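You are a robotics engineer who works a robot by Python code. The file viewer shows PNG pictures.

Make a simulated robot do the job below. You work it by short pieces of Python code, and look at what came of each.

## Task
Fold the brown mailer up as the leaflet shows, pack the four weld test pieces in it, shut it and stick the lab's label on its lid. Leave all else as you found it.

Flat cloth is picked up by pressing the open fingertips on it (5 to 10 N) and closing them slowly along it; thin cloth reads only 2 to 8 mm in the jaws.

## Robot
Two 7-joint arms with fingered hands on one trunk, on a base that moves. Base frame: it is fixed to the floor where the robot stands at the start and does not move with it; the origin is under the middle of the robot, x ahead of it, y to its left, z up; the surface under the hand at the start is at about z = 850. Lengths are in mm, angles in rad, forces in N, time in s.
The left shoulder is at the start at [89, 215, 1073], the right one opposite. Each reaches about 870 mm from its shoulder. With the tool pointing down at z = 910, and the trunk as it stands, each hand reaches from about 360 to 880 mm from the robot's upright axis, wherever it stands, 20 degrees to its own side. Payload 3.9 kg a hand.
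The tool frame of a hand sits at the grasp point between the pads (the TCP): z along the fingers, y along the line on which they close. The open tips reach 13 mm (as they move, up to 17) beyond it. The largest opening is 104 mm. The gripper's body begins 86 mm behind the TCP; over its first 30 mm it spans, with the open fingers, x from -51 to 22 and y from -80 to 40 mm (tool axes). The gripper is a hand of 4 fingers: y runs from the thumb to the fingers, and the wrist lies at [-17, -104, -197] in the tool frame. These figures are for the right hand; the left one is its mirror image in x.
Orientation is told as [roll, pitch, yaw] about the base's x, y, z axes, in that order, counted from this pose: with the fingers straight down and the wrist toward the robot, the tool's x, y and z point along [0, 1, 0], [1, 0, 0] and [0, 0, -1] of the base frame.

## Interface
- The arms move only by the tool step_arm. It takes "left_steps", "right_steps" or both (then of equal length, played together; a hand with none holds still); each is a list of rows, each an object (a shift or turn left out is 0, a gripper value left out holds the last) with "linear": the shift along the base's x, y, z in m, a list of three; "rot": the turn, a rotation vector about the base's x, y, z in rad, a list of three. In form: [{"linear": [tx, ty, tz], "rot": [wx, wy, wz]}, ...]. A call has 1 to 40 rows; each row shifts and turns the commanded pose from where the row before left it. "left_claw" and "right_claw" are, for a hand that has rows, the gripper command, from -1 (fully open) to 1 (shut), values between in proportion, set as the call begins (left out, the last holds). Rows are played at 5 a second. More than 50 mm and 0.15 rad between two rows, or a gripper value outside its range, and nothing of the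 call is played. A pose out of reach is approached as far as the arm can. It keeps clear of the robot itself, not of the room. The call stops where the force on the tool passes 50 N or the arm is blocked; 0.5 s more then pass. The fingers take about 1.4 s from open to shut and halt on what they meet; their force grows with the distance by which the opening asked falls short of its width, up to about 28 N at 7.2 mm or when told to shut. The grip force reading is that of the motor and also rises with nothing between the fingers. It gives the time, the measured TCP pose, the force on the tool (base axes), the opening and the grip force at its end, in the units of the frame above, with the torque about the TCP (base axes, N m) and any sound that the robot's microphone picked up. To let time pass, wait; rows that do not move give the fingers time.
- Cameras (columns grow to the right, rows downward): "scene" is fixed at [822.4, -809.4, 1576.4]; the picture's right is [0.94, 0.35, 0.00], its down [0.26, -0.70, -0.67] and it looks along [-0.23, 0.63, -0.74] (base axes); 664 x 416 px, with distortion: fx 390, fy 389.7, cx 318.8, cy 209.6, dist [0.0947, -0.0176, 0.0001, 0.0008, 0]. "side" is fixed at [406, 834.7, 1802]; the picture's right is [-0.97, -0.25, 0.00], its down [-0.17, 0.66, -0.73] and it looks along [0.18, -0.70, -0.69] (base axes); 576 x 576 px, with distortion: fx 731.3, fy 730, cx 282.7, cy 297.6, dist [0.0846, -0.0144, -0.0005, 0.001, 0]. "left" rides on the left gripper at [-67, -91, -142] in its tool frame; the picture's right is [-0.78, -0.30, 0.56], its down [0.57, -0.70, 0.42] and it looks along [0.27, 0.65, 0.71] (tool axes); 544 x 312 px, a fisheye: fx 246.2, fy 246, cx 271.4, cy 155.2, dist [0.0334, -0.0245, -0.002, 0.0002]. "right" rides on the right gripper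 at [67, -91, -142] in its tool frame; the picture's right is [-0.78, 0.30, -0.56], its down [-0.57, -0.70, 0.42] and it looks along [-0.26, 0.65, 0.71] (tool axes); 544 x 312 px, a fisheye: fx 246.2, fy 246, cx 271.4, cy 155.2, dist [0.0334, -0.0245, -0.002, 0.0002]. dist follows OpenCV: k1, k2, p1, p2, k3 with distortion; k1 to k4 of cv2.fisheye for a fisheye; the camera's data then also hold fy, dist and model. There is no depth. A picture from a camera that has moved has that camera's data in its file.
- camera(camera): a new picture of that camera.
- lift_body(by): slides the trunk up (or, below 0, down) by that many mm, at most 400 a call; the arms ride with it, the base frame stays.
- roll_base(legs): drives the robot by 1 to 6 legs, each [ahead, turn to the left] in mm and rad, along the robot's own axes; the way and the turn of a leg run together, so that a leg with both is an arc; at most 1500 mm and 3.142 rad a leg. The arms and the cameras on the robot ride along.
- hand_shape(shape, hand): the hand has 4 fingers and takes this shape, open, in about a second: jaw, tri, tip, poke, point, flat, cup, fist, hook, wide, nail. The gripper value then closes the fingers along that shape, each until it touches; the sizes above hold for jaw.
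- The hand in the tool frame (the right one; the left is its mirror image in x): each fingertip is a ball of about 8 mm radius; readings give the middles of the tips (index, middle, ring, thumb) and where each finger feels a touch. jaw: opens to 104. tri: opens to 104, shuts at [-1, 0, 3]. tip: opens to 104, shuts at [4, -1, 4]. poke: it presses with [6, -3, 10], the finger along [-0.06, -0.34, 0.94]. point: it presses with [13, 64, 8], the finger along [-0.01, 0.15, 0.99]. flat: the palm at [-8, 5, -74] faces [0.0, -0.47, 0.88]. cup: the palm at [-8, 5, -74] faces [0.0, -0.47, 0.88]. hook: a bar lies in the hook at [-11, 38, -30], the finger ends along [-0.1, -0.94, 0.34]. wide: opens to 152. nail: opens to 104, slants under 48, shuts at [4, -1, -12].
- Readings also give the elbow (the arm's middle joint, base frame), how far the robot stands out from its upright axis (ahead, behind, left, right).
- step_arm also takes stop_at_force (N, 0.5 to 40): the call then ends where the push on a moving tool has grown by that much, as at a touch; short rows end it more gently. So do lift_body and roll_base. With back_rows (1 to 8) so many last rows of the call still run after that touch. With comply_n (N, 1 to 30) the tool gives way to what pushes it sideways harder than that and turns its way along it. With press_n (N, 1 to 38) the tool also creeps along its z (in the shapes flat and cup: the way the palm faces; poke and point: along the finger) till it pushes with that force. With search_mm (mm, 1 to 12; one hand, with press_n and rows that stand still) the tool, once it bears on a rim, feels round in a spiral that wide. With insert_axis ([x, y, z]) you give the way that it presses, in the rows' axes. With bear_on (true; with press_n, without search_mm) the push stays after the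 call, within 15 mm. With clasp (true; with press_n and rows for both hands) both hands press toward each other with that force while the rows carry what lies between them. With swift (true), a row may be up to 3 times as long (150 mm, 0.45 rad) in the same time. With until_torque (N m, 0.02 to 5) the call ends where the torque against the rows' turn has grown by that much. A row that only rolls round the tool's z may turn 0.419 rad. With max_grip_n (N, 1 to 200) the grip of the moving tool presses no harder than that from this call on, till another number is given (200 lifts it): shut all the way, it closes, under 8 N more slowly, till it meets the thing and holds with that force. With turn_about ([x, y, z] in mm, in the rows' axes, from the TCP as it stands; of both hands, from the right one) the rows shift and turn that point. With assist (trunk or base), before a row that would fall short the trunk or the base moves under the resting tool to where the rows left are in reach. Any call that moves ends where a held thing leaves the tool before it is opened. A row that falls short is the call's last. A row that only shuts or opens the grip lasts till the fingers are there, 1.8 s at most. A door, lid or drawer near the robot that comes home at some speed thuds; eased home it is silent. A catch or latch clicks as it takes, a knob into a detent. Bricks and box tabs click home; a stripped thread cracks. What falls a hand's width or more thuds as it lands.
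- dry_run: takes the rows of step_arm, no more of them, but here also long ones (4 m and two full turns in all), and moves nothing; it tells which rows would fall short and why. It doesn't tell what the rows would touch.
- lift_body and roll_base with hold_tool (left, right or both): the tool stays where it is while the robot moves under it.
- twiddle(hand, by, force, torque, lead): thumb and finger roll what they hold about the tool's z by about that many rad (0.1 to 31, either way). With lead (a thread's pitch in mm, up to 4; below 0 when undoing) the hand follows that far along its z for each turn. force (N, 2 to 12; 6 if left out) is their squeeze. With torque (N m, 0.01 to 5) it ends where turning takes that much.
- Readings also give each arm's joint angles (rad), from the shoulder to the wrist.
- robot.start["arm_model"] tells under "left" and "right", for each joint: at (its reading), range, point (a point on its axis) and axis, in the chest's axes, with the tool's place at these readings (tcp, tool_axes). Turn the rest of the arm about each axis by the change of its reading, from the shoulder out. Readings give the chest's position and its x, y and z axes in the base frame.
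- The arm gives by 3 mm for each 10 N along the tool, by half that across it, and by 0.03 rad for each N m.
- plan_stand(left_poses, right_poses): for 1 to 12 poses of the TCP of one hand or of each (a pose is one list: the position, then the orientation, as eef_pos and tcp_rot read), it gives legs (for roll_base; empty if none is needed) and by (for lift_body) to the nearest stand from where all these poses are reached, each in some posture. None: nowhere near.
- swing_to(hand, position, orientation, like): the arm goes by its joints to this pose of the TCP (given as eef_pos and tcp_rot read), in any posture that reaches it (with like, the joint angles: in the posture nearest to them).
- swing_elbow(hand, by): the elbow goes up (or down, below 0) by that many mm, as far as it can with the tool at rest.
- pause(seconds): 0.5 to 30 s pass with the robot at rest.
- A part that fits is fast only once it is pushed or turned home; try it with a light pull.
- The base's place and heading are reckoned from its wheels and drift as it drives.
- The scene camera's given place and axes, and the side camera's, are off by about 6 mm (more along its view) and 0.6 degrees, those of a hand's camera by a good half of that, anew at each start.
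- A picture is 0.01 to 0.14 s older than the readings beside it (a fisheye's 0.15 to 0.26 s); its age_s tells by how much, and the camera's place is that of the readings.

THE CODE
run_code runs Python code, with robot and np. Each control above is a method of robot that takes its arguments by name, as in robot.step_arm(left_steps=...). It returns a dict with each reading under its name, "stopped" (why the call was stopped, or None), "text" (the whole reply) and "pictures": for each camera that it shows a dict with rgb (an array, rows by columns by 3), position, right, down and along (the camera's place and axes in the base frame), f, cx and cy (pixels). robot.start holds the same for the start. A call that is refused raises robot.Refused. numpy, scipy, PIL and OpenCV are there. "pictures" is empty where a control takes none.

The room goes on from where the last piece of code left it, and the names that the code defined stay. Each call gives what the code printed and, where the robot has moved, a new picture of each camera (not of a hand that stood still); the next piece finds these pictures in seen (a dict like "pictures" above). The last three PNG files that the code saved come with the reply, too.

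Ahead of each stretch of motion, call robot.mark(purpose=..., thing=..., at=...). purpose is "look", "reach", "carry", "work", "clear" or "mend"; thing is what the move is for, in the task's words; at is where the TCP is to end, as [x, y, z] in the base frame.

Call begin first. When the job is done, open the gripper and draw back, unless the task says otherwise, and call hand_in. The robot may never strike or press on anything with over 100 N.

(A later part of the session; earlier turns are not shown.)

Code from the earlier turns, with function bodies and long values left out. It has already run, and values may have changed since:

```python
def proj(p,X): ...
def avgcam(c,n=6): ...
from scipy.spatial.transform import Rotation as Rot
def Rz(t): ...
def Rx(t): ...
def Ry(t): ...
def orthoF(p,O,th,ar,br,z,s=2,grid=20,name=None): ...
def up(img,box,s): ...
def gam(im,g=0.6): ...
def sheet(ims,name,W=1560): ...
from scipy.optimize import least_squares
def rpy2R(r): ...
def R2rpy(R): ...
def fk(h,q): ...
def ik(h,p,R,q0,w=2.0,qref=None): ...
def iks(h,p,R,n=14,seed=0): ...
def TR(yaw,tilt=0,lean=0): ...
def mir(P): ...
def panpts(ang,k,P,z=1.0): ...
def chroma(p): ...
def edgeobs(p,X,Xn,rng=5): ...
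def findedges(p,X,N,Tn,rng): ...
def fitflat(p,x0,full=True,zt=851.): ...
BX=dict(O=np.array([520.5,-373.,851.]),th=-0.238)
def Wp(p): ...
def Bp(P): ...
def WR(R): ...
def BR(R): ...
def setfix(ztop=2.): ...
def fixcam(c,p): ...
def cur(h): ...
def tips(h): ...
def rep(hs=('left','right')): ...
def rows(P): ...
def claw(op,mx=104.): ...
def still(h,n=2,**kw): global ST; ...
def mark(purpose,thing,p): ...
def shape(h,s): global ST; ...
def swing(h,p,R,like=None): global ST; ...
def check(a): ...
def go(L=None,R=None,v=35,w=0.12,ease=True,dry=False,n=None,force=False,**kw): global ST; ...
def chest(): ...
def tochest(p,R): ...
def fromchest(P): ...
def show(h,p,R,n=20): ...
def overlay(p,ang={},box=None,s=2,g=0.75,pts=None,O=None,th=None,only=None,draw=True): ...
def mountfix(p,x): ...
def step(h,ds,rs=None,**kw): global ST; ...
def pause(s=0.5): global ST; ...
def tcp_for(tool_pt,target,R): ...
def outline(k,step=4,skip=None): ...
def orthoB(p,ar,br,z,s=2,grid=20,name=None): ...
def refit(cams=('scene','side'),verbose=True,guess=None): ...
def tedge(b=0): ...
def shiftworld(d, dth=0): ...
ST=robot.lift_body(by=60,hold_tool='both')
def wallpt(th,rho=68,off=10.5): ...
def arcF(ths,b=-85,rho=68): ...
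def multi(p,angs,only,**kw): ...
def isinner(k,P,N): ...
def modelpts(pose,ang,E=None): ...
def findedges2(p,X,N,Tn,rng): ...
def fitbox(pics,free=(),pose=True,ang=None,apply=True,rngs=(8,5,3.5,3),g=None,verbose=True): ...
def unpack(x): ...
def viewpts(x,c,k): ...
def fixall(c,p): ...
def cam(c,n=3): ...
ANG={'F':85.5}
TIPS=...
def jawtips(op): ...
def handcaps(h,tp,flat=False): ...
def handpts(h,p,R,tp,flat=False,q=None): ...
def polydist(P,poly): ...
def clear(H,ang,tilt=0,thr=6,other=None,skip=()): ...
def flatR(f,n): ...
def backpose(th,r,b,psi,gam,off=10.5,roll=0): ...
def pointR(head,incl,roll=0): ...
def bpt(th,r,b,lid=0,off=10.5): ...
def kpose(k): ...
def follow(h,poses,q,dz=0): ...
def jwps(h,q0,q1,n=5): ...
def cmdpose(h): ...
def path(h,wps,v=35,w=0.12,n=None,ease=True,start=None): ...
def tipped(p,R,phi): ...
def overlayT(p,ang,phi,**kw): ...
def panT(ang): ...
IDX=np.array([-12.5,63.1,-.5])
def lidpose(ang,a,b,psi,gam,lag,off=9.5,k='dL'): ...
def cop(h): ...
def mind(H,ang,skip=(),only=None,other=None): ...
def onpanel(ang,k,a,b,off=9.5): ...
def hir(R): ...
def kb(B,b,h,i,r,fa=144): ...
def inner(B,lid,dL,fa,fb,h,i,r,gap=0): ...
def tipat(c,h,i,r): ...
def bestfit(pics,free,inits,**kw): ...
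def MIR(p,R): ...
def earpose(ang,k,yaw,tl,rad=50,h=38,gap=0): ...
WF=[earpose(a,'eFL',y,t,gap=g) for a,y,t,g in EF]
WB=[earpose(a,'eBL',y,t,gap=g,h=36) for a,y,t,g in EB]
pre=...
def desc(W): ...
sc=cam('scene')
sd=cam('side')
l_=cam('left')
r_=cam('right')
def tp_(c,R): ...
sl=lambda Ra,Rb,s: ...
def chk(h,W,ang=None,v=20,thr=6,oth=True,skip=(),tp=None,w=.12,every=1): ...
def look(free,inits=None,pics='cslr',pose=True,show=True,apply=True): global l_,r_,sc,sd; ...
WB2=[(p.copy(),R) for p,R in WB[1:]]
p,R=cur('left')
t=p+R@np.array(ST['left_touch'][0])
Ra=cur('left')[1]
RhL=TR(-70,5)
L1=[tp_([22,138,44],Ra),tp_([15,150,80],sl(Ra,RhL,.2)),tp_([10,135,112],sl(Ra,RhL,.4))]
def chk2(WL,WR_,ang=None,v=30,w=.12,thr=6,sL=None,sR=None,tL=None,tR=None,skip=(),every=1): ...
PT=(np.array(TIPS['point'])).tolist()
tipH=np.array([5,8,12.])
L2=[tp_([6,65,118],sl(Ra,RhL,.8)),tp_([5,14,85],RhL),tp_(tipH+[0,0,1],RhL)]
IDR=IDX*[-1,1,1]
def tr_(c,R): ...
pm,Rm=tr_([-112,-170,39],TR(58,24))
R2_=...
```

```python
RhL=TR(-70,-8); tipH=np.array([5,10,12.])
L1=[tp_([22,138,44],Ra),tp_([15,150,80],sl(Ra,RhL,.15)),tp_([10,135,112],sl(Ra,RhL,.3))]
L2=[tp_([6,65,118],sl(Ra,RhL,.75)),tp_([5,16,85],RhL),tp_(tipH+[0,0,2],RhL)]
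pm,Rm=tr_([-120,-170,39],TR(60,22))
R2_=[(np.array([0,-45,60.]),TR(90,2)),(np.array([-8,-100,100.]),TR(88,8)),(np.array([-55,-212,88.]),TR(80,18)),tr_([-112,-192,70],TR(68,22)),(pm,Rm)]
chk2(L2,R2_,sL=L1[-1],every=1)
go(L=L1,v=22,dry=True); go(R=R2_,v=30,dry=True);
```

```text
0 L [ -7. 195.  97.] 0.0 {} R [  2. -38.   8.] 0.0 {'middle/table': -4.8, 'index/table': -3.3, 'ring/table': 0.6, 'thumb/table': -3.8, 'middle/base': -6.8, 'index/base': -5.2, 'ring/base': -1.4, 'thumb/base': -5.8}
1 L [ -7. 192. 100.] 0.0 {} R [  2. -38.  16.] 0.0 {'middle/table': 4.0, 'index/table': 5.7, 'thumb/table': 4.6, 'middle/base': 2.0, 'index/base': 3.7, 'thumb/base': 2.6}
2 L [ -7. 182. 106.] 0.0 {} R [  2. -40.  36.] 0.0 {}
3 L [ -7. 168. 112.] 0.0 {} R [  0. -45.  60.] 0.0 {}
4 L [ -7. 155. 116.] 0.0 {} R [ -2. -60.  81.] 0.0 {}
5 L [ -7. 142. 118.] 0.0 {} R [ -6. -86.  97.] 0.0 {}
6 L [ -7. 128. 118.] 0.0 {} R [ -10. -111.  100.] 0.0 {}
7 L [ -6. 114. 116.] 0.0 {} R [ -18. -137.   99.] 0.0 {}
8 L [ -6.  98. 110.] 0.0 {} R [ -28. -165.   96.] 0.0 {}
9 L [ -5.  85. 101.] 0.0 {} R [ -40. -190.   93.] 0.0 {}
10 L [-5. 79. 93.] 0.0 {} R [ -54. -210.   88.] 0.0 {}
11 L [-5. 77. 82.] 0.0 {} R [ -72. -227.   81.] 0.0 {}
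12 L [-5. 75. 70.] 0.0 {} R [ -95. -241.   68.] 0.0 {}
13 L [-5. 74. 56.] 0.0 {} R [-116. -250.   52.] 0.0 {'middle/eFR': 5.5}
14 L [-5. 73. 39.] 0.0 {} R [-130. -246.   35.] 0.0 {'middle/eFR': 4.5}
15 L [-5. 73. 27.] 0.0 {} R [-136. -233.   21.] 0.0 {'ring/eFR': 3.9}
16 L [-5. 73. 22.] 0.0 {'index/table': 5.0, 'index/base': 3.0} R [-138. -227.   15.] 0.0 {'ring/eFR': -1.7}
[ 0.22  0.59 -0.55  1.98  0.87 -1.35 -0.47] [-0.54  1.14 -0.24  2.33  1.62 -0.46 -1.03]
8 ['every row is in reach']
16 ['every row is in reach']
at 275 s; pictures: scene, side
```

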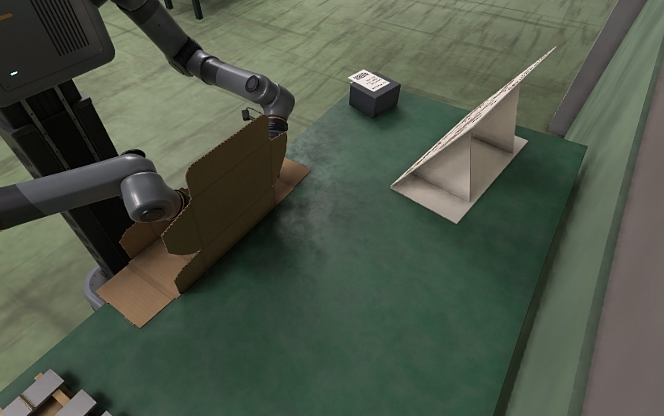

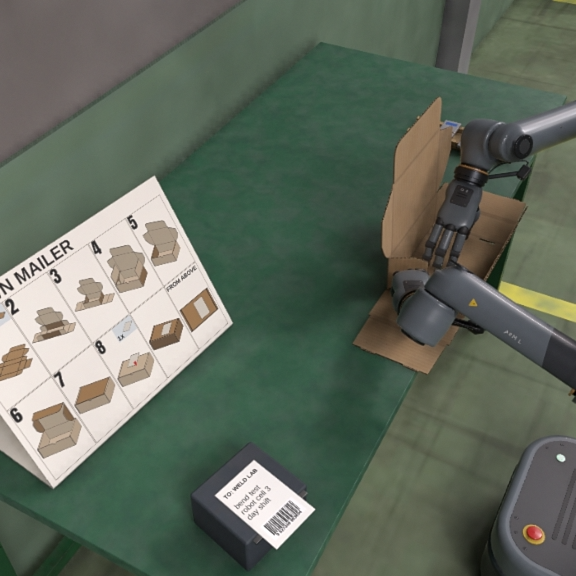

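```python
R2_=[(np.array([0,-45,60.]),TR(90,2)),(np.array([-10,-105,102.]),TR(88,8)),tr_([-75,-180,112],TR(76,18))]
mark('reach','base of the mailer (to hold it)',L2[-1][0])
go(L=L1,v=22)
go(L=L2,R=R2_,v=30)
still('left',5,press_n=18,bear_on=True)
mark('reach','front-right ear of the mailer',pm)
shape('right','point')
rep(); print(cop('left'))
look(['F','B','lid','dL','dR'],pics='csr',show=False)
fitbox([sc,sd,l_,r_],['eFL','eBL'],pose=False,apply=False)
sheet([overlay(sc,ANG,(60,60,400,350),s=2.3),overlay(sd,ANG,(300,70,576,420),s=2),overlay(l_,ANG,s=1.4),overlay(r_,ANG,s=1.4)],'a.png',W=1600)
```

```text
t 284.5 stopped: None
left p [-2.65 73.66 15.8 ] rpy [ -0.06   5.9  -70.06] F [-3.39  5.91 15.8 ] open 0.2 grip 0.0 q [0.22, 0.63, -0.57, 1.98, 0.91, -1.28, -0.47] elb [-317.51  335.6   195.7 ]
   tips [[6.3, 10.0, 9.3], [7.5, 78.5, 72.4], [24.3, 87.0, 77.3], [-8.8, 36.8, 37.9]]
right p [ -80.15 -244.02   85.7 ] rpy [  1.03 -15.36  75.81] F [-0.24 -1.   -0.5 ] open 0.0 grip 0.0 q [-0.16, 1.31, -0.21, 2.23, 1.9, -0.83, -1.02] elb [-402.44 -540.41  341.1 ]
   tips [[-77.2, -181.1, 102.9], [-73.9, -266.6, 132.8], [-55.9, -275.4, 137.2], [-93.4, -216.5, 121.3]]
  > left_still pressing with: 18
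  > left_touch: [[-16.5, 68.2, 6.0], -, -, -]
(array([4.23, 3.4 , 2.  ]), array([-3.39,  5.91, 15.8 ]), array([-1032.19,   -55.46,  -180.  ]))
pose [ 0.91 -0.66] 0.3 deg; {'F': (78.8, 0.3), 'B': (84.1, 0.3), 'lid': (-0.2, 0.4), 'dL': (10.0, 0.3), 'dR': (2.8, 0.6)} med 0.2 n 531 {'F': 54, 'B': 15, 'lid': 8, 'dL': 43, 'dR': 24}
pose [ 0. -0.] -0.0 deg; {'eFL': (98.8, 3.8), 'eBL': (90.2, 20.0)} med 0.22 n 594 {'eFL': 24, 'eBL': 14}
at 284 s; pictures: scene, right, left, side, a.png
```

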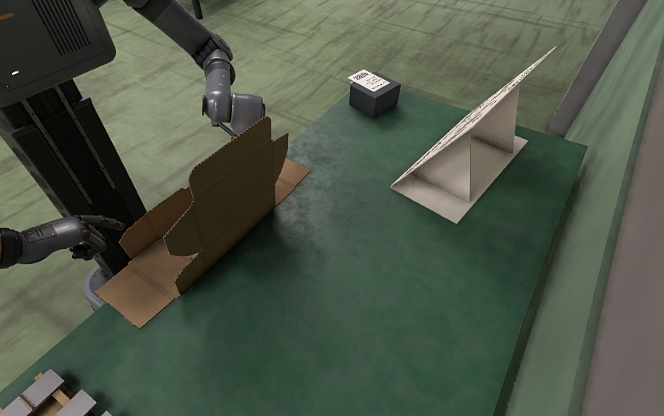

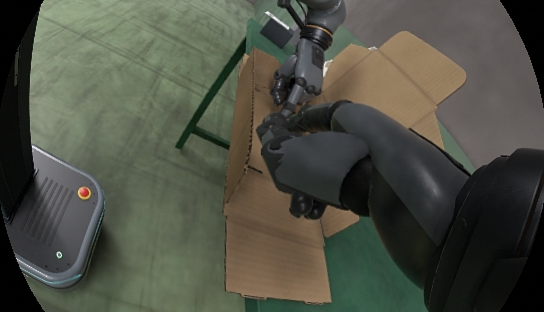

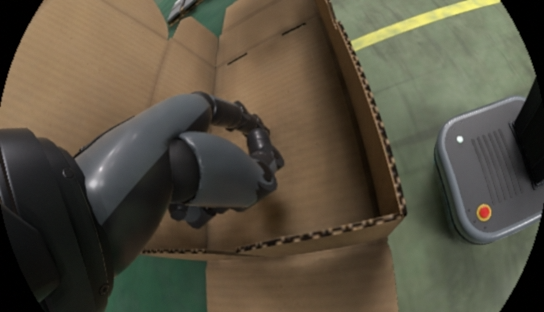

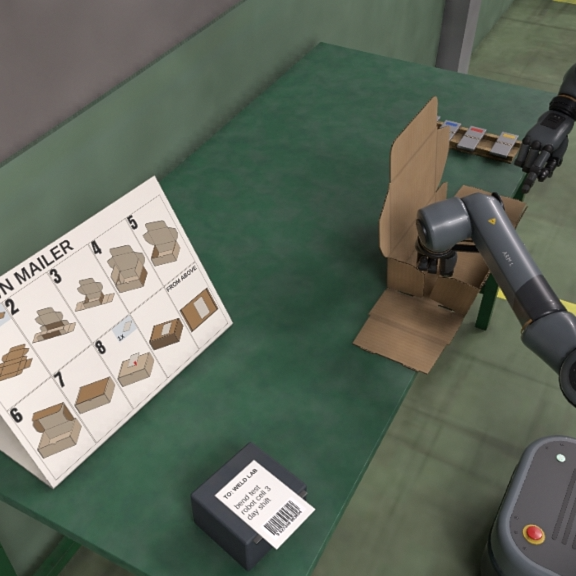

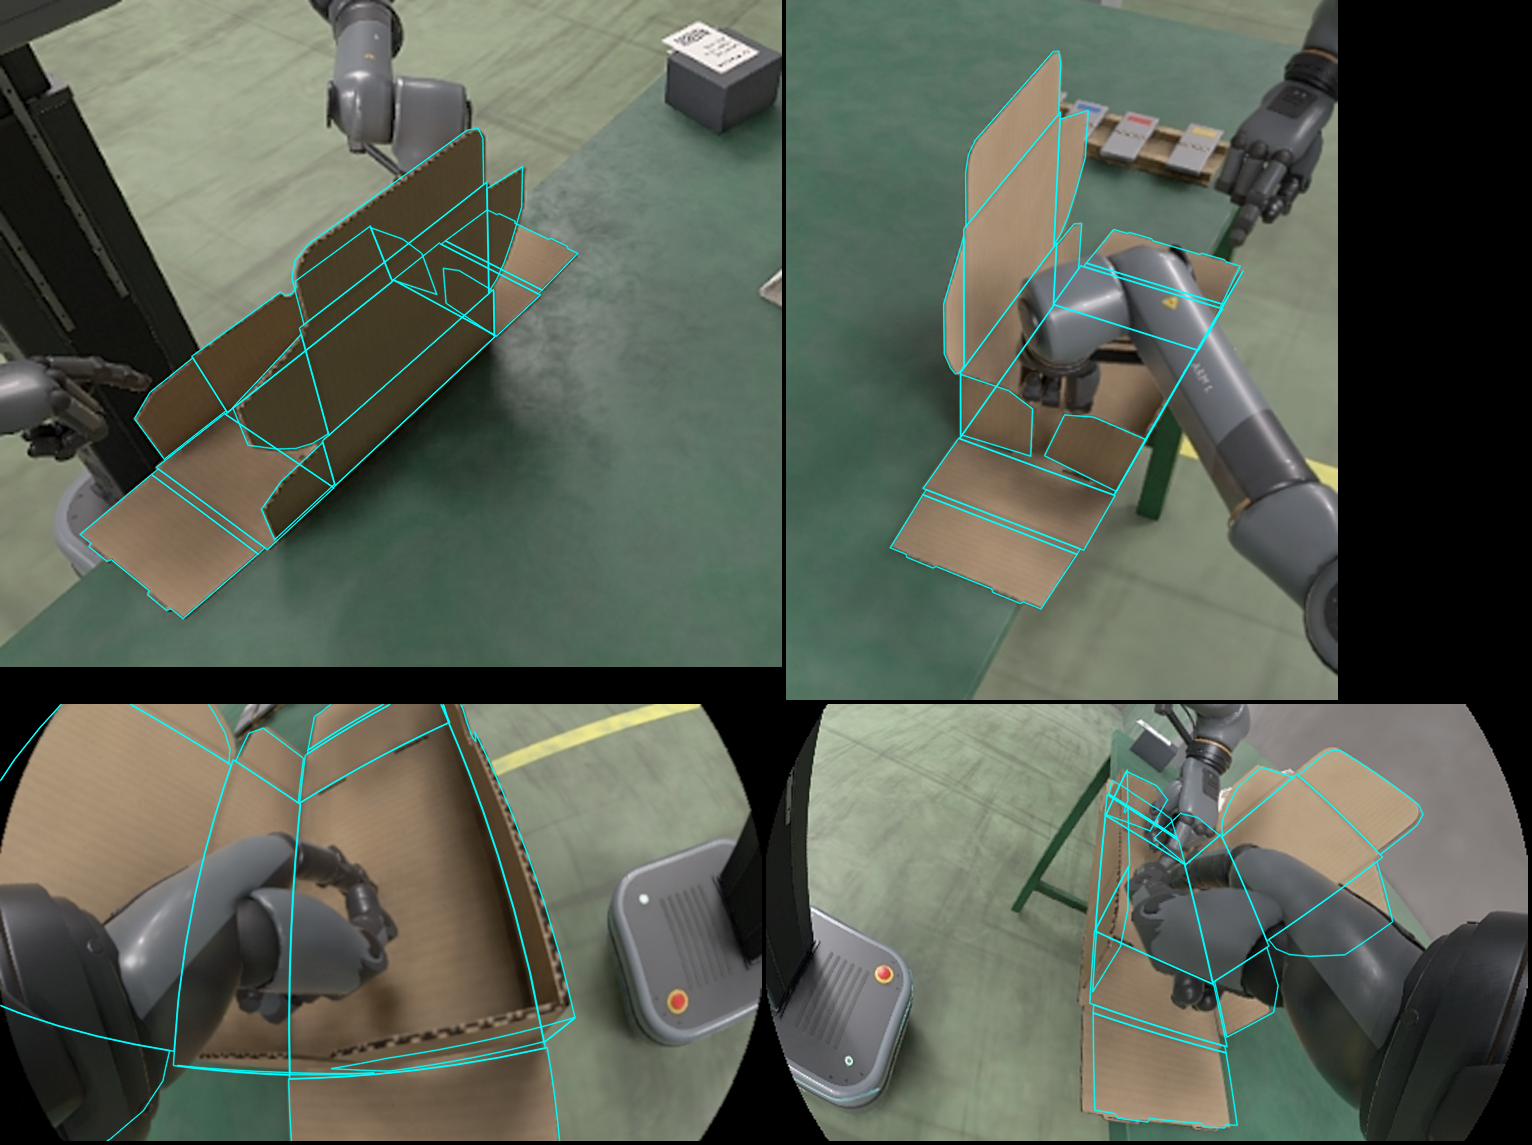

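```python
pause(0.5); rep(); print(ST['text'])
sc=cam('scene'); sd=cam('side'); l_=cam('left'); r_=cam('right')
for P in ([sc],[sd],[l_],[r_]): fitbox(P,[],apply=False,rngs=(8,5,3))
sheet([overlay(sc,ANG,(0,160,200,330),s=4,pts=tips('right')),overlay(sd,ANG,(420,70,576,270),s=3.5,pts=tips('right')),overlay(l_,ANG,s=1.4),overlay(r_,ANG,s=1.4)],'a.png',W=1600)
```

```text
t 285.0 stopped: None
left p [-4.53 73.97 15.3 ] rpy [  0.     5.84 -70.19] F [-1.1   6.02 16.8 ] open 0.2 grip 0.1 q [0.22, 0.63, -0.57, 1.98, 0.91, -1.27, -0.47] elb [-316.2   339.99  193.7 ]
   tips [[5.2, 9.2, 9.6], [5.5, 78.8, 71.9], [22.3, 87.3, 76.9], [-10.8, 37.1, 37.4]]
right p [ -82.43 -242.88   85.7 ] rpy [  1.03 -15.3   75.74] F [-0.4   0.72 -0.4 ] open 96.0 grip 0.1 q [-0.16, 1.31, -0.21, 2.23, 1.9, -0.83, -1.02] elb [-406.13 -537.66  341.1 ]
   tips [[-80.9, -180.3, 102.6], [-76.1, -266.6, 137.4], [-58.6, -275.7, 142.4], [-93.9, -217.4, 119.3]]
  > left_mean force: [-1.28, 6.08, 15.61]
  > left_still pressing with: 18
  > left_touch: [[-16.1, 69.9, 4.3], -, -, -]
  > right_mean force: [0.07, 0.03, 0.09]
clock: 285.0
left_eef_pos: [394.5, -233.1, 865.5]
left_tcp_rot: [0.0, 0.102, -1.488]
left_ft_force: [0.5, 6.1, 16.8]
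left_mean force: [-1.28, 6.08, 15.61]
left_still pressing with: 18
left_torque: [-1.05, 0.18, -0.06]
left_opening: 0.2
left_grip_force: 0.1
left_shape: point
left_fingertips: [[-12.8, 64.5, -0.9], [11.1, -6.9, -56.2], [29.8, -9.7, -60.9], [-18.4, 30.1, -25.3]]
left_touch: [[-16.1, 69.9, 4.3], -, -, -]
left_joint angles: [0.222, 0.63, -0.567, 1.977, 0.906, -1.272, -0.471]
left_elbow: [162.7, 104.8, 1043.9]
right_eef_pos: [236.9, -518.8, 935.9]
right_tcp_rot: [0.018, -0.267, 1.059]
right_ft_force: [-0.2, 0.8, -0.4]
right_mean force: [0.07, 0.03, 0.09]
right_torque: [0.02, -0.02, -0.02]
right_opening: 96.0
right_grip_force: 0.1
right_shape: point
right_fingertips: [[13.9, 63.3, 0.0], [-11.0, -7.0, -55.7], [-30.1, -10.0, -62.1], [17.9, 29.9, -26.3]]
right_joint angles: [-0.157, 1.311, -0.213, 2.231, 1.902, -0.826, -1.019]
right_elbow: [-152.3, -719.3, 1191.3]
trunk travel left (down, up): [-727.0, 213.0]
robot x, y, heading: [-89.7, -219.3, -0.266]
stands out: [531.0, 242.0, 455.0, 577.0]
chest position: [-92.5, -216.1, 1275.1]
chest axes: [[0.9651, -0.2619, 0.002], [0.2619, 0.9651, -0.0008], [-0.0017, 0.0012, 1.0]]
pose [ 1.03 -1.03] 0.04 deg; {} med 0.1 n 104 {}
pose [ 0.51 -1.2 ] 0.0 deg; {} med 0.2 n 360 {}
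pose [ 1.15 -4.71] -0.12 deg; {} med 0.24 n 126 {}
pose [-9.5  -4.04] 0.06 deg; {} med 0.15 n 263 {}
at 285 s; pictures: scene, right, side, a.png
```

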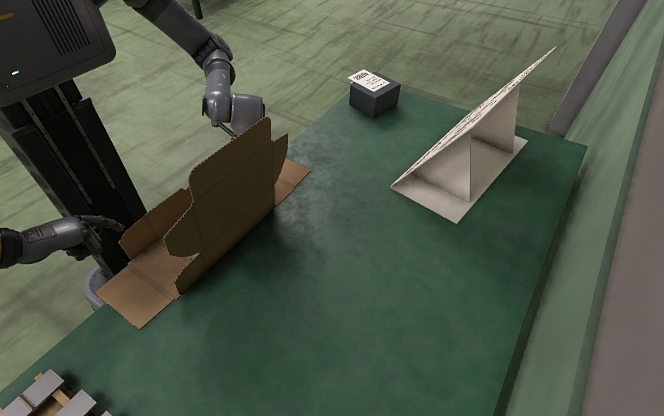

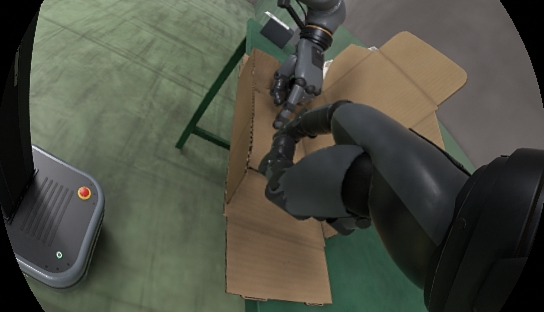

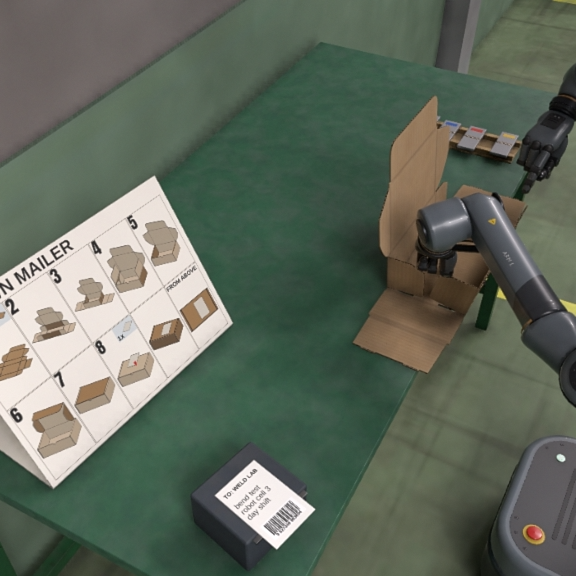

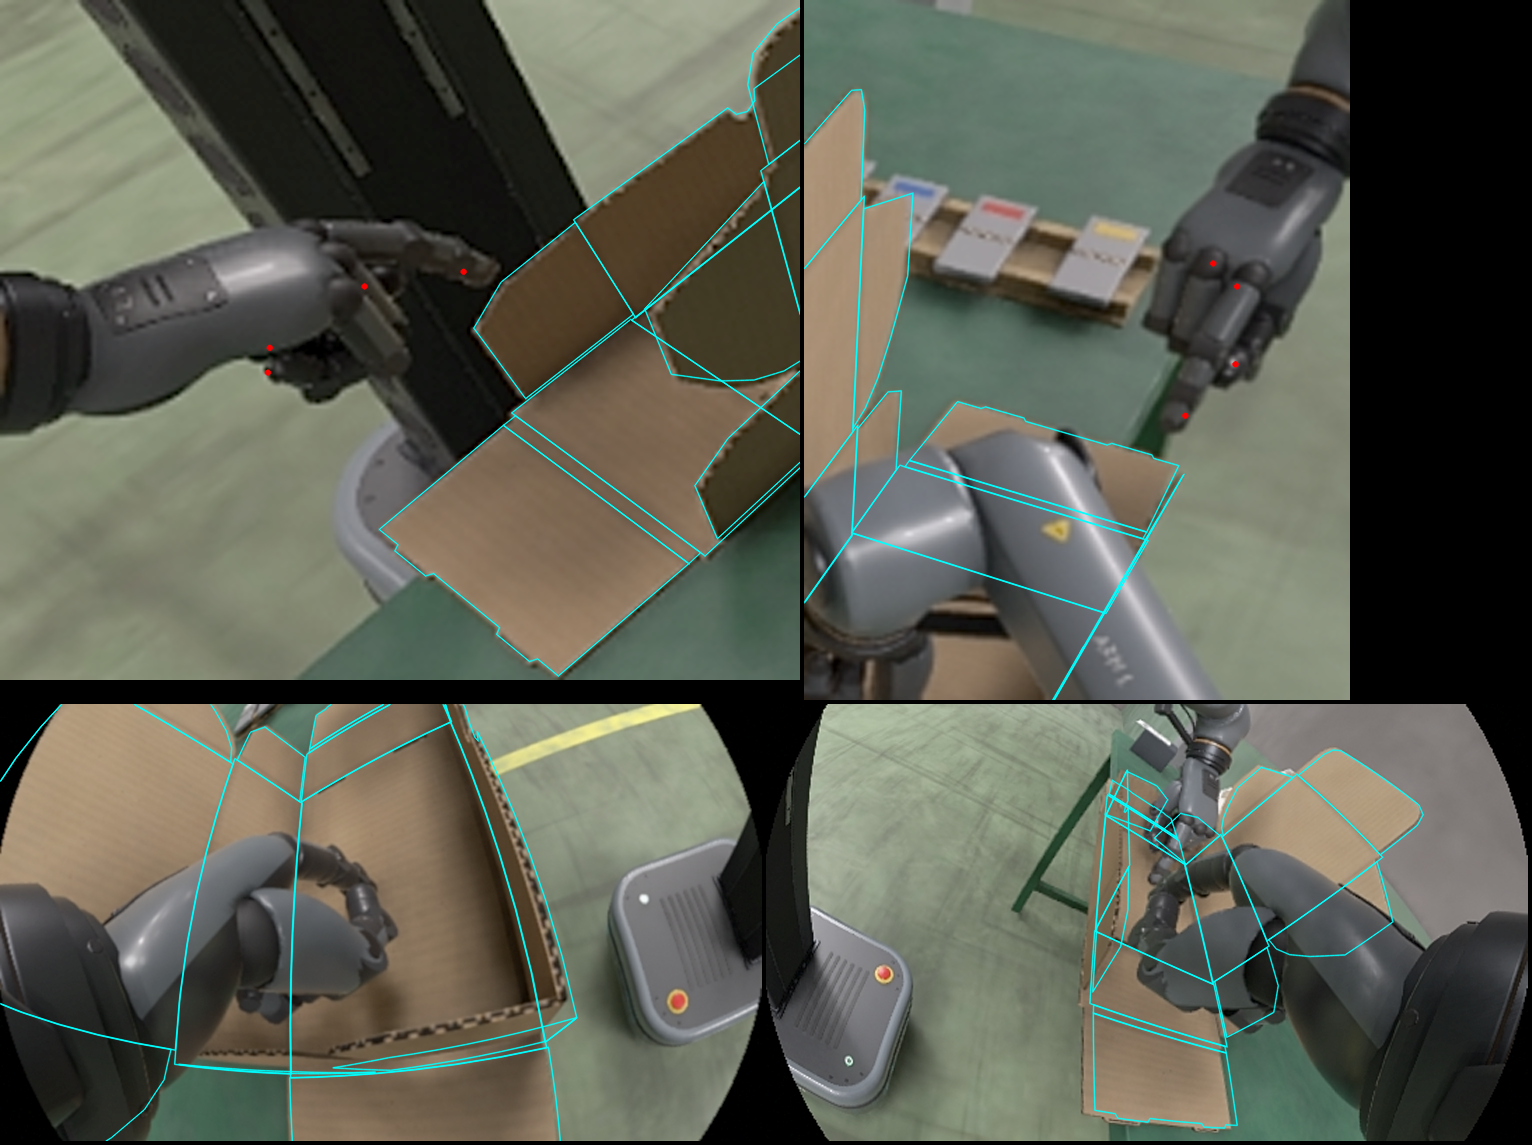

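```python
def shifted(p,d,w=(0,0,0),c=None):
    q=dict(p); Z=Rz(BX['th']); Rr=Rot.from_rotvec(Z@np.array(w,float)).as_matrix(); c=np.array(p['position']) if c is None else c
    q['position']=c+Rr@(np.array(p['position'])-c)+Z@np.array(d,float)
    for k in('right','down','along'): q[k]=Rr@np.array(p[k])
    return q
OFF={'left':np.zeros(3),'right':np.zeros(3)}
def handoff(h,p,rngs=(9,6,4,3),x0=None,rot=150.,verbose=True):
    X,N,T,K=modelpts((BX['O'][0],BX['O'][1],BX['th']),ANG); c=np.array(ST[h+'_eef_pos']); x=np.r_[OFF[h] if x0 is None else x0,0,0,0]
    for rng in rngs:
        ok,tg,n=findedges2(shifted(p,x[:3],x[3:],c),X,N,T,rng)
        f=lambda y:np.r_[np.sum((proj(shifted(p,y[:3],y[3:],c),X[ok])-tg[ok])*n[ok],1),y[:3]*.03,y[3:]*rot]
        r=least_squares(f,x,loss='cauchy',f_scale=.6,x_scale=[1,1,1,.003,.003,.003]); x=r.x
    if verbose: print(h,'real-read',x[:3].round(1),np.degrees(x[3:]).round(2),'med',np.median(np.abs(r.fun)).round(2),ok.sum())
    OFF[h]=x[:3]; return shifted(p,x[:3],x[3:],c)
fitbox([sc,sd],['F','B','lid'])
r2=handoff('right',r_); l2=handoff('left',l_)
fitbox([sc,sd,l2,r2],['F','B','eFL','eBL'],pose=False)
sheet([overlay(l2,ANG,s=1.4),overlay(r2,ANG,s=1.4)],'a.png',W=1600)
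```

```text
pose [ 0.63 -1.16] 0.04 deg; {'F': (78.6, 0.3), 'B': (84.1, 0.2), 'lid': (-0.2, 0.3)} med 0.18 n 466 {'F': 52, 'B': 15, 'lid': 6}
right real-read [9.8 2.4 0.3] [0.23 0.02 0.04] med 0.13 268
left real-read [-0.7  3.3 -1.2] [-0.33 -0.04  0.11] med 0.13 121
pose [-0. -0.] -0.0 deg; {'F': (78.6, 0.1), 'B': (84.1, 0.0), 'eFL': (88.7, 2.5), 'eBL': (204.1, 0.4)} med 0.14 n 853 {'F': 133, 'B': 27, 'eFL': 46, 'eBL': 27}
at 285 s; pictures: a.png
```

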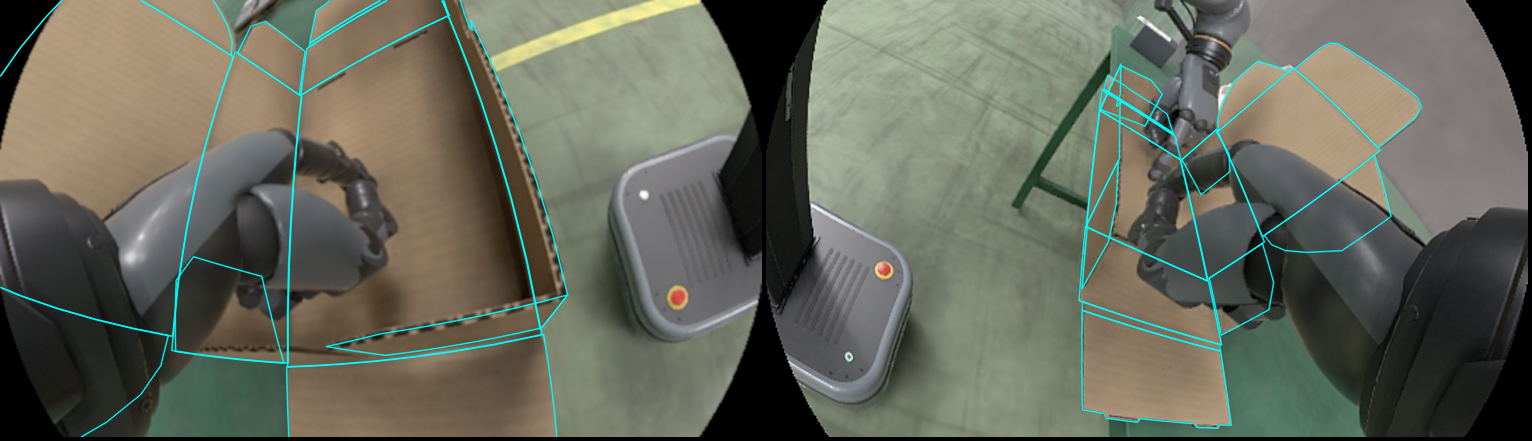

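```python
ANG['eBL']=89
def comp(h,W,off=None): 
    off=OFF[h] if off is None else np.array(off,float); return [(np.array(p,float)-off,R) for p,R in W]
def real(h):
    p,R=cur(h); return p+OFF[h],R
def chk(h,W,ang=None,v=20,thr=6,oth=True,skip=(),tp=None,w=.12,every=1,start=None,q=None):
    ang=ang or ANG
    P=path(h,W,v,w,start=start or real(h)); o='right' if h=='left' else 'left'
    Ho=handpts(o,*real(o),ST[o+'_fingertips'],q=fromchest(fk(o,ST[o+'_joint angles'])[2])) if oth else None
    F=follow(h,P,ST[h+'_joint angles'] if q is None else q)
    for i,((p,R),(q_,e,pts)) in enumerate(zip(P,F)):
        if i%every and i!=len(P)-1: continue
        H=handpts(h,p,R,tp or ST[h+'_fingertips'],q=pts)
        print(i,p.round(0),'e',round(e,1),q_.round(2),clear(H,ang,thr=thr,other=Ho,skip=skip))
    return F[-1][0]
tipsF=[(p+R@IDX)*[1,-1,1] for p,R in WF]
yw=[64,64,66,70,76,82,86]
AP=[tr_([-104,-176,88],TR(70,20)),tr_([-110,-170,55],TR(66,22))]
WFR=AP+[tr_(c,TR(y,24)) for c,y in zip([[-104,-167,39]]+tipsF[1:],yw)]
chk('right',WFR,v=16,skip=(('index','eFR'),))
go(R=comp('right',WFR),v=16,dry=True);
```

```text
0 [ -73. -239.   86.] e 0.0 [-0.1   1.29 -0.25  2.2   1.89 -0.84 -1.  ] {}
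1 [ -78. -239.   85.] e 0.0 [-0.14  1.29 -0.23  2.22  1.89 -0.82 -1.01] {}
2 [ -89. -239.   82.] e 0.0 [-0.21  1.3  -0.19  2.25  1.9  -0.78 -1.03] {}
3 [-102. -238.   76.] e 0.0 [-0.3   1.3  -0.16  2.28  1.9  -0.72 -1.06] {}
4 [-111. -236.   68.] e 0.0 [-0.37  1.28 -0.14  2.3   1.9  -0.68 -1.09] {}
5 [-117. -234.   57.] e 0.0 [-0.41  1.26 -0.15  2.3   1.88 -0.64 -1.11] {}
6 [-121. -231.   43.] e 0.0 [-0.42  1.24 -0.19  2.29  1.86 -0.6  -1.13] {}
7 [-122. -228.   29.] e 0.0 [-0.42  1.2  -0.23  2.26  1.84 -0.57 -1.15] {}
8 [-119. -224.   14.] e 0.0 [-0.41  1.14 -0.26  2.22  1.84 -0.56 -1.19] {}
9 [-110. -224.   13.] e 0.0 [-0.38  1.13 -0.27  2.2   1.84 -0.57 -1.19] {}
10 [ -94. -225.   13.] e 0.0 [-0.32  1.11 -0.29  2.16  1.83 -0.58 -1.17] {}
11 [ -80. -224.   13.] e 0.0 [-0.26  1.1  -0.31  2.12  1.84 -0.62 -1.17] {'thumb/eFR': 2.7, 'index1/eFR': 4.8}
12 [ -67. -221.   13.] e 0.0 [-0.19  1.07 -0.34  2.08  1.84 -0.66 -1.17] {'thumb/eFR': 3.4}
13 [ -54. -214.   13.] e 0.0 [-0.12  1.05 -0.37  2.03  1.84 -0.71 -1.18] {}
14 [ -43. -206.   14.] e 0.0 [-0.05  1.02 -0.4   1.99  1.84 -0.76 -1.19] {}
15 [ -34. -195.   14.] e 0.0 [ 0.02  0.98 -0.43  1.94  1.85 -0.82 -1.21] {}
16 [ -26. -183.   15.] e 0.0 [ 0.1   0.95 -0.46  1.89  1.85 -0.88 -1.23] {}
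17 [ -23. -170.   16.] e 0.0 [ 0.16  0.91 -0.49  1.85  1.86 -0.94 -1.26] {}
18 [ -23. -161.   16.] e 0.0 [ 0.19  0.9  -0.51  1.83  1.86 -0.97 -1.27] {}
19 [ -23. -157.   16.] e 0.0 [ 0.2   0.89 -0.52  1.82  1.86 -0.98 -1.27] {}
19 ['every row is in reach']
at 285 s; pictures: scene, side
```

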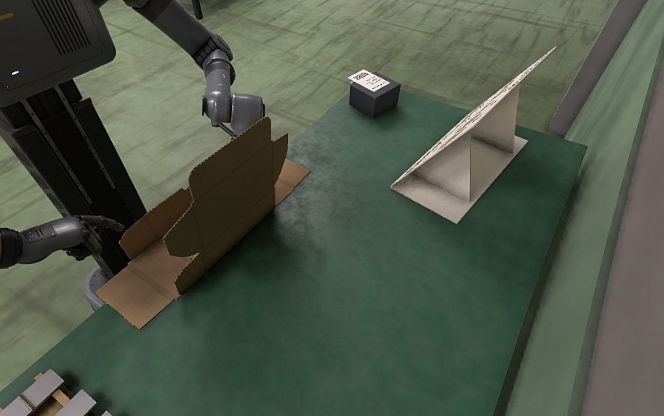

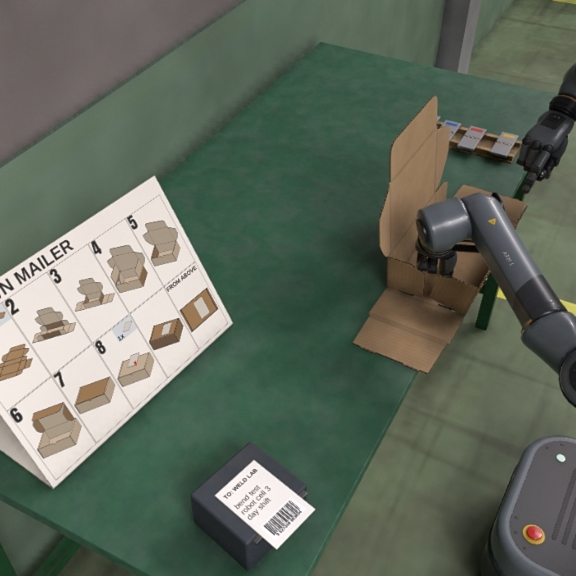

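```python
W_=comp('right',WFR)
mark('work','front-right ear of the mailer',W_[-1][0])
go(R=W_,v=16)
rep()
def look(free=None,inits=None,hands='lr',pose=True,show=True,use='cs'):
    global sc,sd,l_,r_
    sc=cam('scene'); sd=cam('side'); l_=cam('left'); r_=cam('right')
    P=[{'c':sc,'s':sd}[k] for k in use]
    if inits: bestfit(P,free,inits,pose=pose)
    elif free is not None: fitbox(P,free,pose=pose)
    if 'l' in hands: l_=handoff('left',l_)
    if 'r' in hands: r_=handoff('right',r_)
    if show: showall()
def showall(draw=True,pts=None): sheet([overlay(sc,ANG,(60,60,400,350),s=2.3,draw=draw,pts=pts),overlay(sd,ANG,(300,70,576,420),s=2,draw=draw,pts=pts),overlay(l_,ANG,s=1.4,draw=draw,pts=pts),overlay(r_,ANG,s=1.4,draw=draw,pts=pts)],'a.png',W=1600)
ANG['eFR']=122
look(['F','B','lid'])
def touchang(h,k,i=0,rng=np.arange(0,180,.5),key=None):
    p,R=real(h); t=p+R@np.array(ST[h+'_touch'][i]); key=key or k
    d=[abs(((t-panT({**ANG,key:e})[k][1])@panT({**ANG,key:e})[k][0])[2]) for e in rng]; e=rng[int(np.argmin(d))]; Rr,tt=panT({**ANG,key:e})[k]
    print('touch',t,key,e,(t-tt)@Rr); return e
touchang('right','eFR',rng=np.arange(90,150,.5))
```

```text
t 290.0 stopped: None
left p [-4.98 74.65 15.  ] rpy [ -0.17   5.39 -70.28] F [-1.65  4.22 17.6 ] open 0.2 grip 0.1 q [0.22, 0.63, -0.56, 1.98, 0.91, -1.27, -0.48] elb [-315.98  339.76  194.8 ]
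   tips [[3.7, 10.6, 9.1], [5.1, 80.0, 71.6], [21.9, 88.5, 76.5], [-11.3, 38.0, 37.4]]
right p [ -32.73 -158.63   15.2 ] rpy [ -0.06 -23.95  85.68] F [ 0.53 -1.2   0.9 ] open 0.0 grip 0.0 q [0.17, 0.91, -0.52, 1.86, 1.86, -0.96, -1.26] elb [-339.54 -476.68  243.1 ]
   tips [[-42.2, -99.9, 40.9], [-24.0, -188.4, 63.3], [-5.4, -195.2, 67.9], [-49.3, -140.7, 51.4]]
  > left_still pressing with: 18
  > left_touch: [[-16.2, 68.8, 4.5], -, -, -]
  > right_touch: [[18.6, 70.1, 6.0], -, -, -]
  > right joints allow a turn about the tool's z of: [2.793, -2.618]
pose [ 0.27 -0.09] 0.09 deg; {'F': (81.1, 0.3), 'B': (84.3, 0.2), 'lid': (-0.4, 0.3)} med 0.17 n 455 {'F': 54, 'B': 15, 'lid': 6}
left real-read [-0.1  2.9 -0.9] [-0.37 -0.56  0.37] med 0.17 122
right real-read [ 9.3  3.2 -3.2] [ 1.21 -1.68  0.23] med 0.17 200
touch [-37.35 -87.57  34.95] eFR 125.0 [-103.97 -169.87   -0.09]
at 290 s; pictures: scene, right, side, a.png
```

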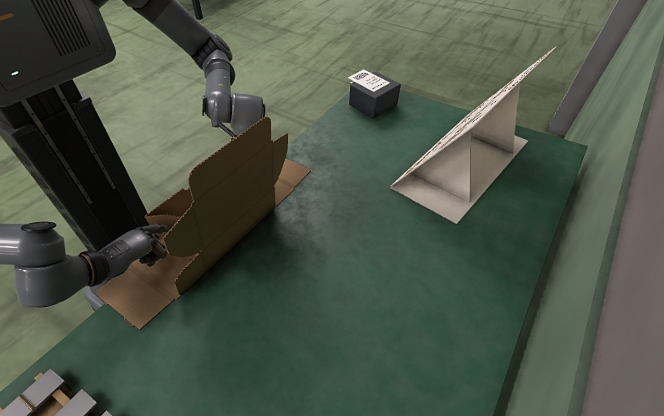

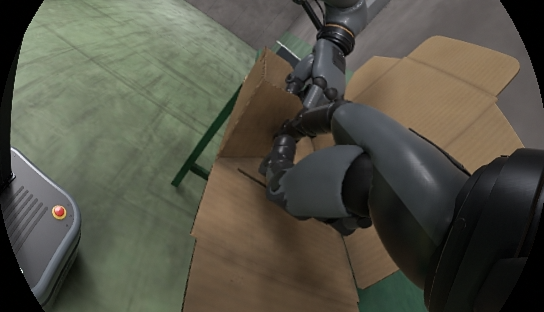

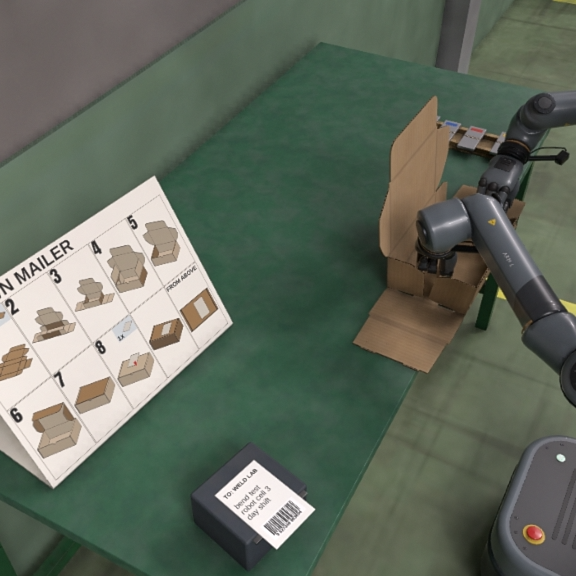

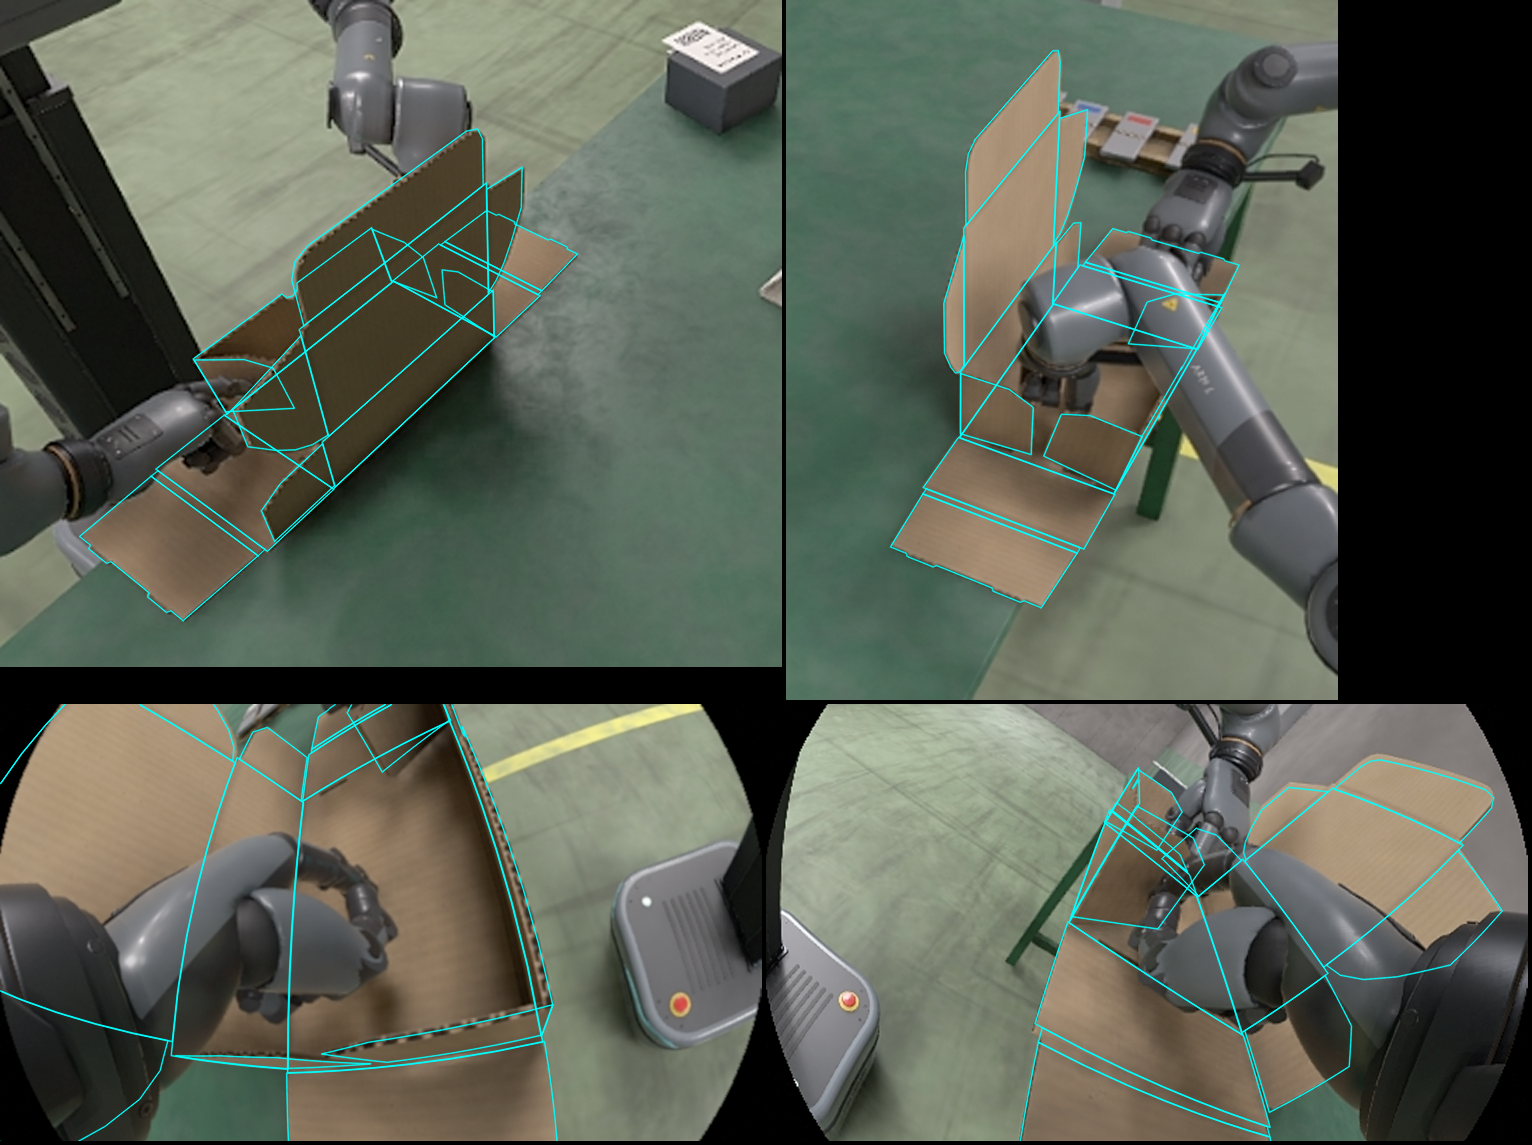

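```python
ANG['eFR']=89; OFF['right']=np.array([9,3,-1.])
Ra=cur('right')[1]; Rb=MIR(*WB[0])[1]
RT=[tr_([-22,-140,42],sl(Ra,Rb,.2)),tr_([15,-195,40],sl(Ra,Rb,.6)),tr_([66,-214,36],Rb),tr_([97,-200,33],Rb),tr_([100,-172,33],Rb)]
q=chk('right',RT,v=22)
WBR=[MIR(*w) for w in WB[1:]]; WBR[-1]=(WBR[-1][0]+[1,1,0],WBR[-1][1])
chk('right',WBR,v=14,start=RT[-1],q=q,skip=(('index','eBR'),))
go(R=comp('right',RT+WBR),v=22,dry=True);
```

```text
0 [ -24. -155.   14.] e 0.0 [ 0.2   0.89 -0.53  1.83  1.85 -0.97 -1.27] {'index/eFR': -9.3, 'index1/eFR': 5.6}
1 [ -24. -161.   15.] e 0.0 [ 0.2   0.9  -0.52  1.83  1.86 -0.98 -1.27] {'index/eFR': -9.5}
2 [ -22. -174.   16.] e 0.0 [ 0.19  0.91 -0.5   1.82  1.88 -0.99 -1.28] {'index/eFR': -7.8}
3 [ -17. -192.   17.] e 0.0 [ 0.19  0.93 -0.47  1.8   1.9  -1.02 -1.3 ] {'index/eFR': 4.6}
4 [ -11. -210.   18.] e 0.0 [ 0.19  0.95 -0.46  1.77  1.91 -1.04 -1.31] {}
5 [  -3. -228.   18.] e 0.0 [ 0.2   0.96 -0.44  1.73  1.93 -1.07 -1.33] {}
6 [   8. -244.   19.] e 0.0 [ 0.23  0.96 -0.43  1.68  1.93 -1.09 -1.34] {}
7 [  21. -257.   19.] e 0.0 [ 0.26  0.96 -0.43  1.63  1.93 -1.11 -1.34] {}
8 [  37. -267.   19.] e 0.0 [ 0.31  0.95 -0.44  1.56  1.92 -1.13 -1.34] {}
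9 [  56. -274.   18.] e 0.0 [ 0.37  0.92 -0.46  1.49  1.9  -1.15 -1.34] {}
10 [  74. -275.   18.] e 0.0 [ 0.43  0.89 -0.48  1.41  1.88 -1.17 -1.34] {}
11 [  94. -267.   16.] e 0.0 [ 0.5   0.84 -0.5   1.32  1.86 -1.18 -1.36] {}
12 [ 100. -254.   15.] e 0.0 [ 0.52  0.81 -0.52  1.31  1.85 -1.17 -1.34] {}
13 [ 102. -240.   15.] e 0.0 [ 0.53  0.8  -0.53  1.33  1.83 -1.15 -1.31] {}
14 [ 102. -234.   15.] e 0.0 [ 0.53  0.79 -0.54  1.34  1.82 -1.14 -1.3 ] {'index/eBR': 4.9}
0 [ 102. -234.   15.] e 0.0 [ 0.53  0.79 -0.54  1.34  1.82 -1.14 -1.3 ] {}
1 [  98. -233.   16.] e 0.0 [ 0.52  0.8  -0.54  1.36  1.82 -1.13 -1.29] {}
2 [  90. -231.   17.] e 0.0 [ 0.49  0.82 -0.53  1.4   1.83 -1.12 -1.28] {'index1/eBR': 5.4}
3 [  78. -229.   18.] e 0.0 [ 0.44  0.84 -0.52  1.47  1.84 -1.09 -1.27] {}
4 [  65. -227.   16.] e 0.0 [ 0.38  0.86 -0.49  1.52  1.85 -1.06 -1.27] {}
5 [  53. -224.   14.] e 0.0 [ 0.32  0.88 -0.48  1.58  1.86 -1.02 -1.26] {}
6 [  42. -218.   13.] e 0.0 [ 0.26  0.9  -0.47  1.66  1.84 -0.95 -1.22] {}
7 [  32. -210.   12.] e 0.0 [ 0.2   0.91 -0.47  1.73  1.82 -0.87 -1.17] {}
8 [  23. -201.   13.] e 0.0 [ 0.16  0.93 -0.48  1.81  1.76 -0.79 -1.09] {}
9 [  16. -191.   13.] e 0.0 [ 0.12  0.94 -0.5   1.89  1.68 -0.7  -0.99] {}
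10 [  10. -179.   13.] e 0.0 [ 0.1   0.94 -0.53  1.94  1.57 -0.63 -0.88] {}
11 [   9. -166.   13.] e 0.0 [ 0.09  0.93 -0.56  1.97  1.45 -0.59 -0.77] {}
12 [  10. -158.   13.] e 0.0 [ 0.09  0.91 -0.57  1.98  1.38 -0.57 -0.7 ] {}
13 [  12. -154.   13.] e 0.0 [ 0.09  0.9  -0.58  1.99  1.35 -0.57 -0.67] {}
21 ['every row is in reach']
at 290 s; pictures: scene, side
```

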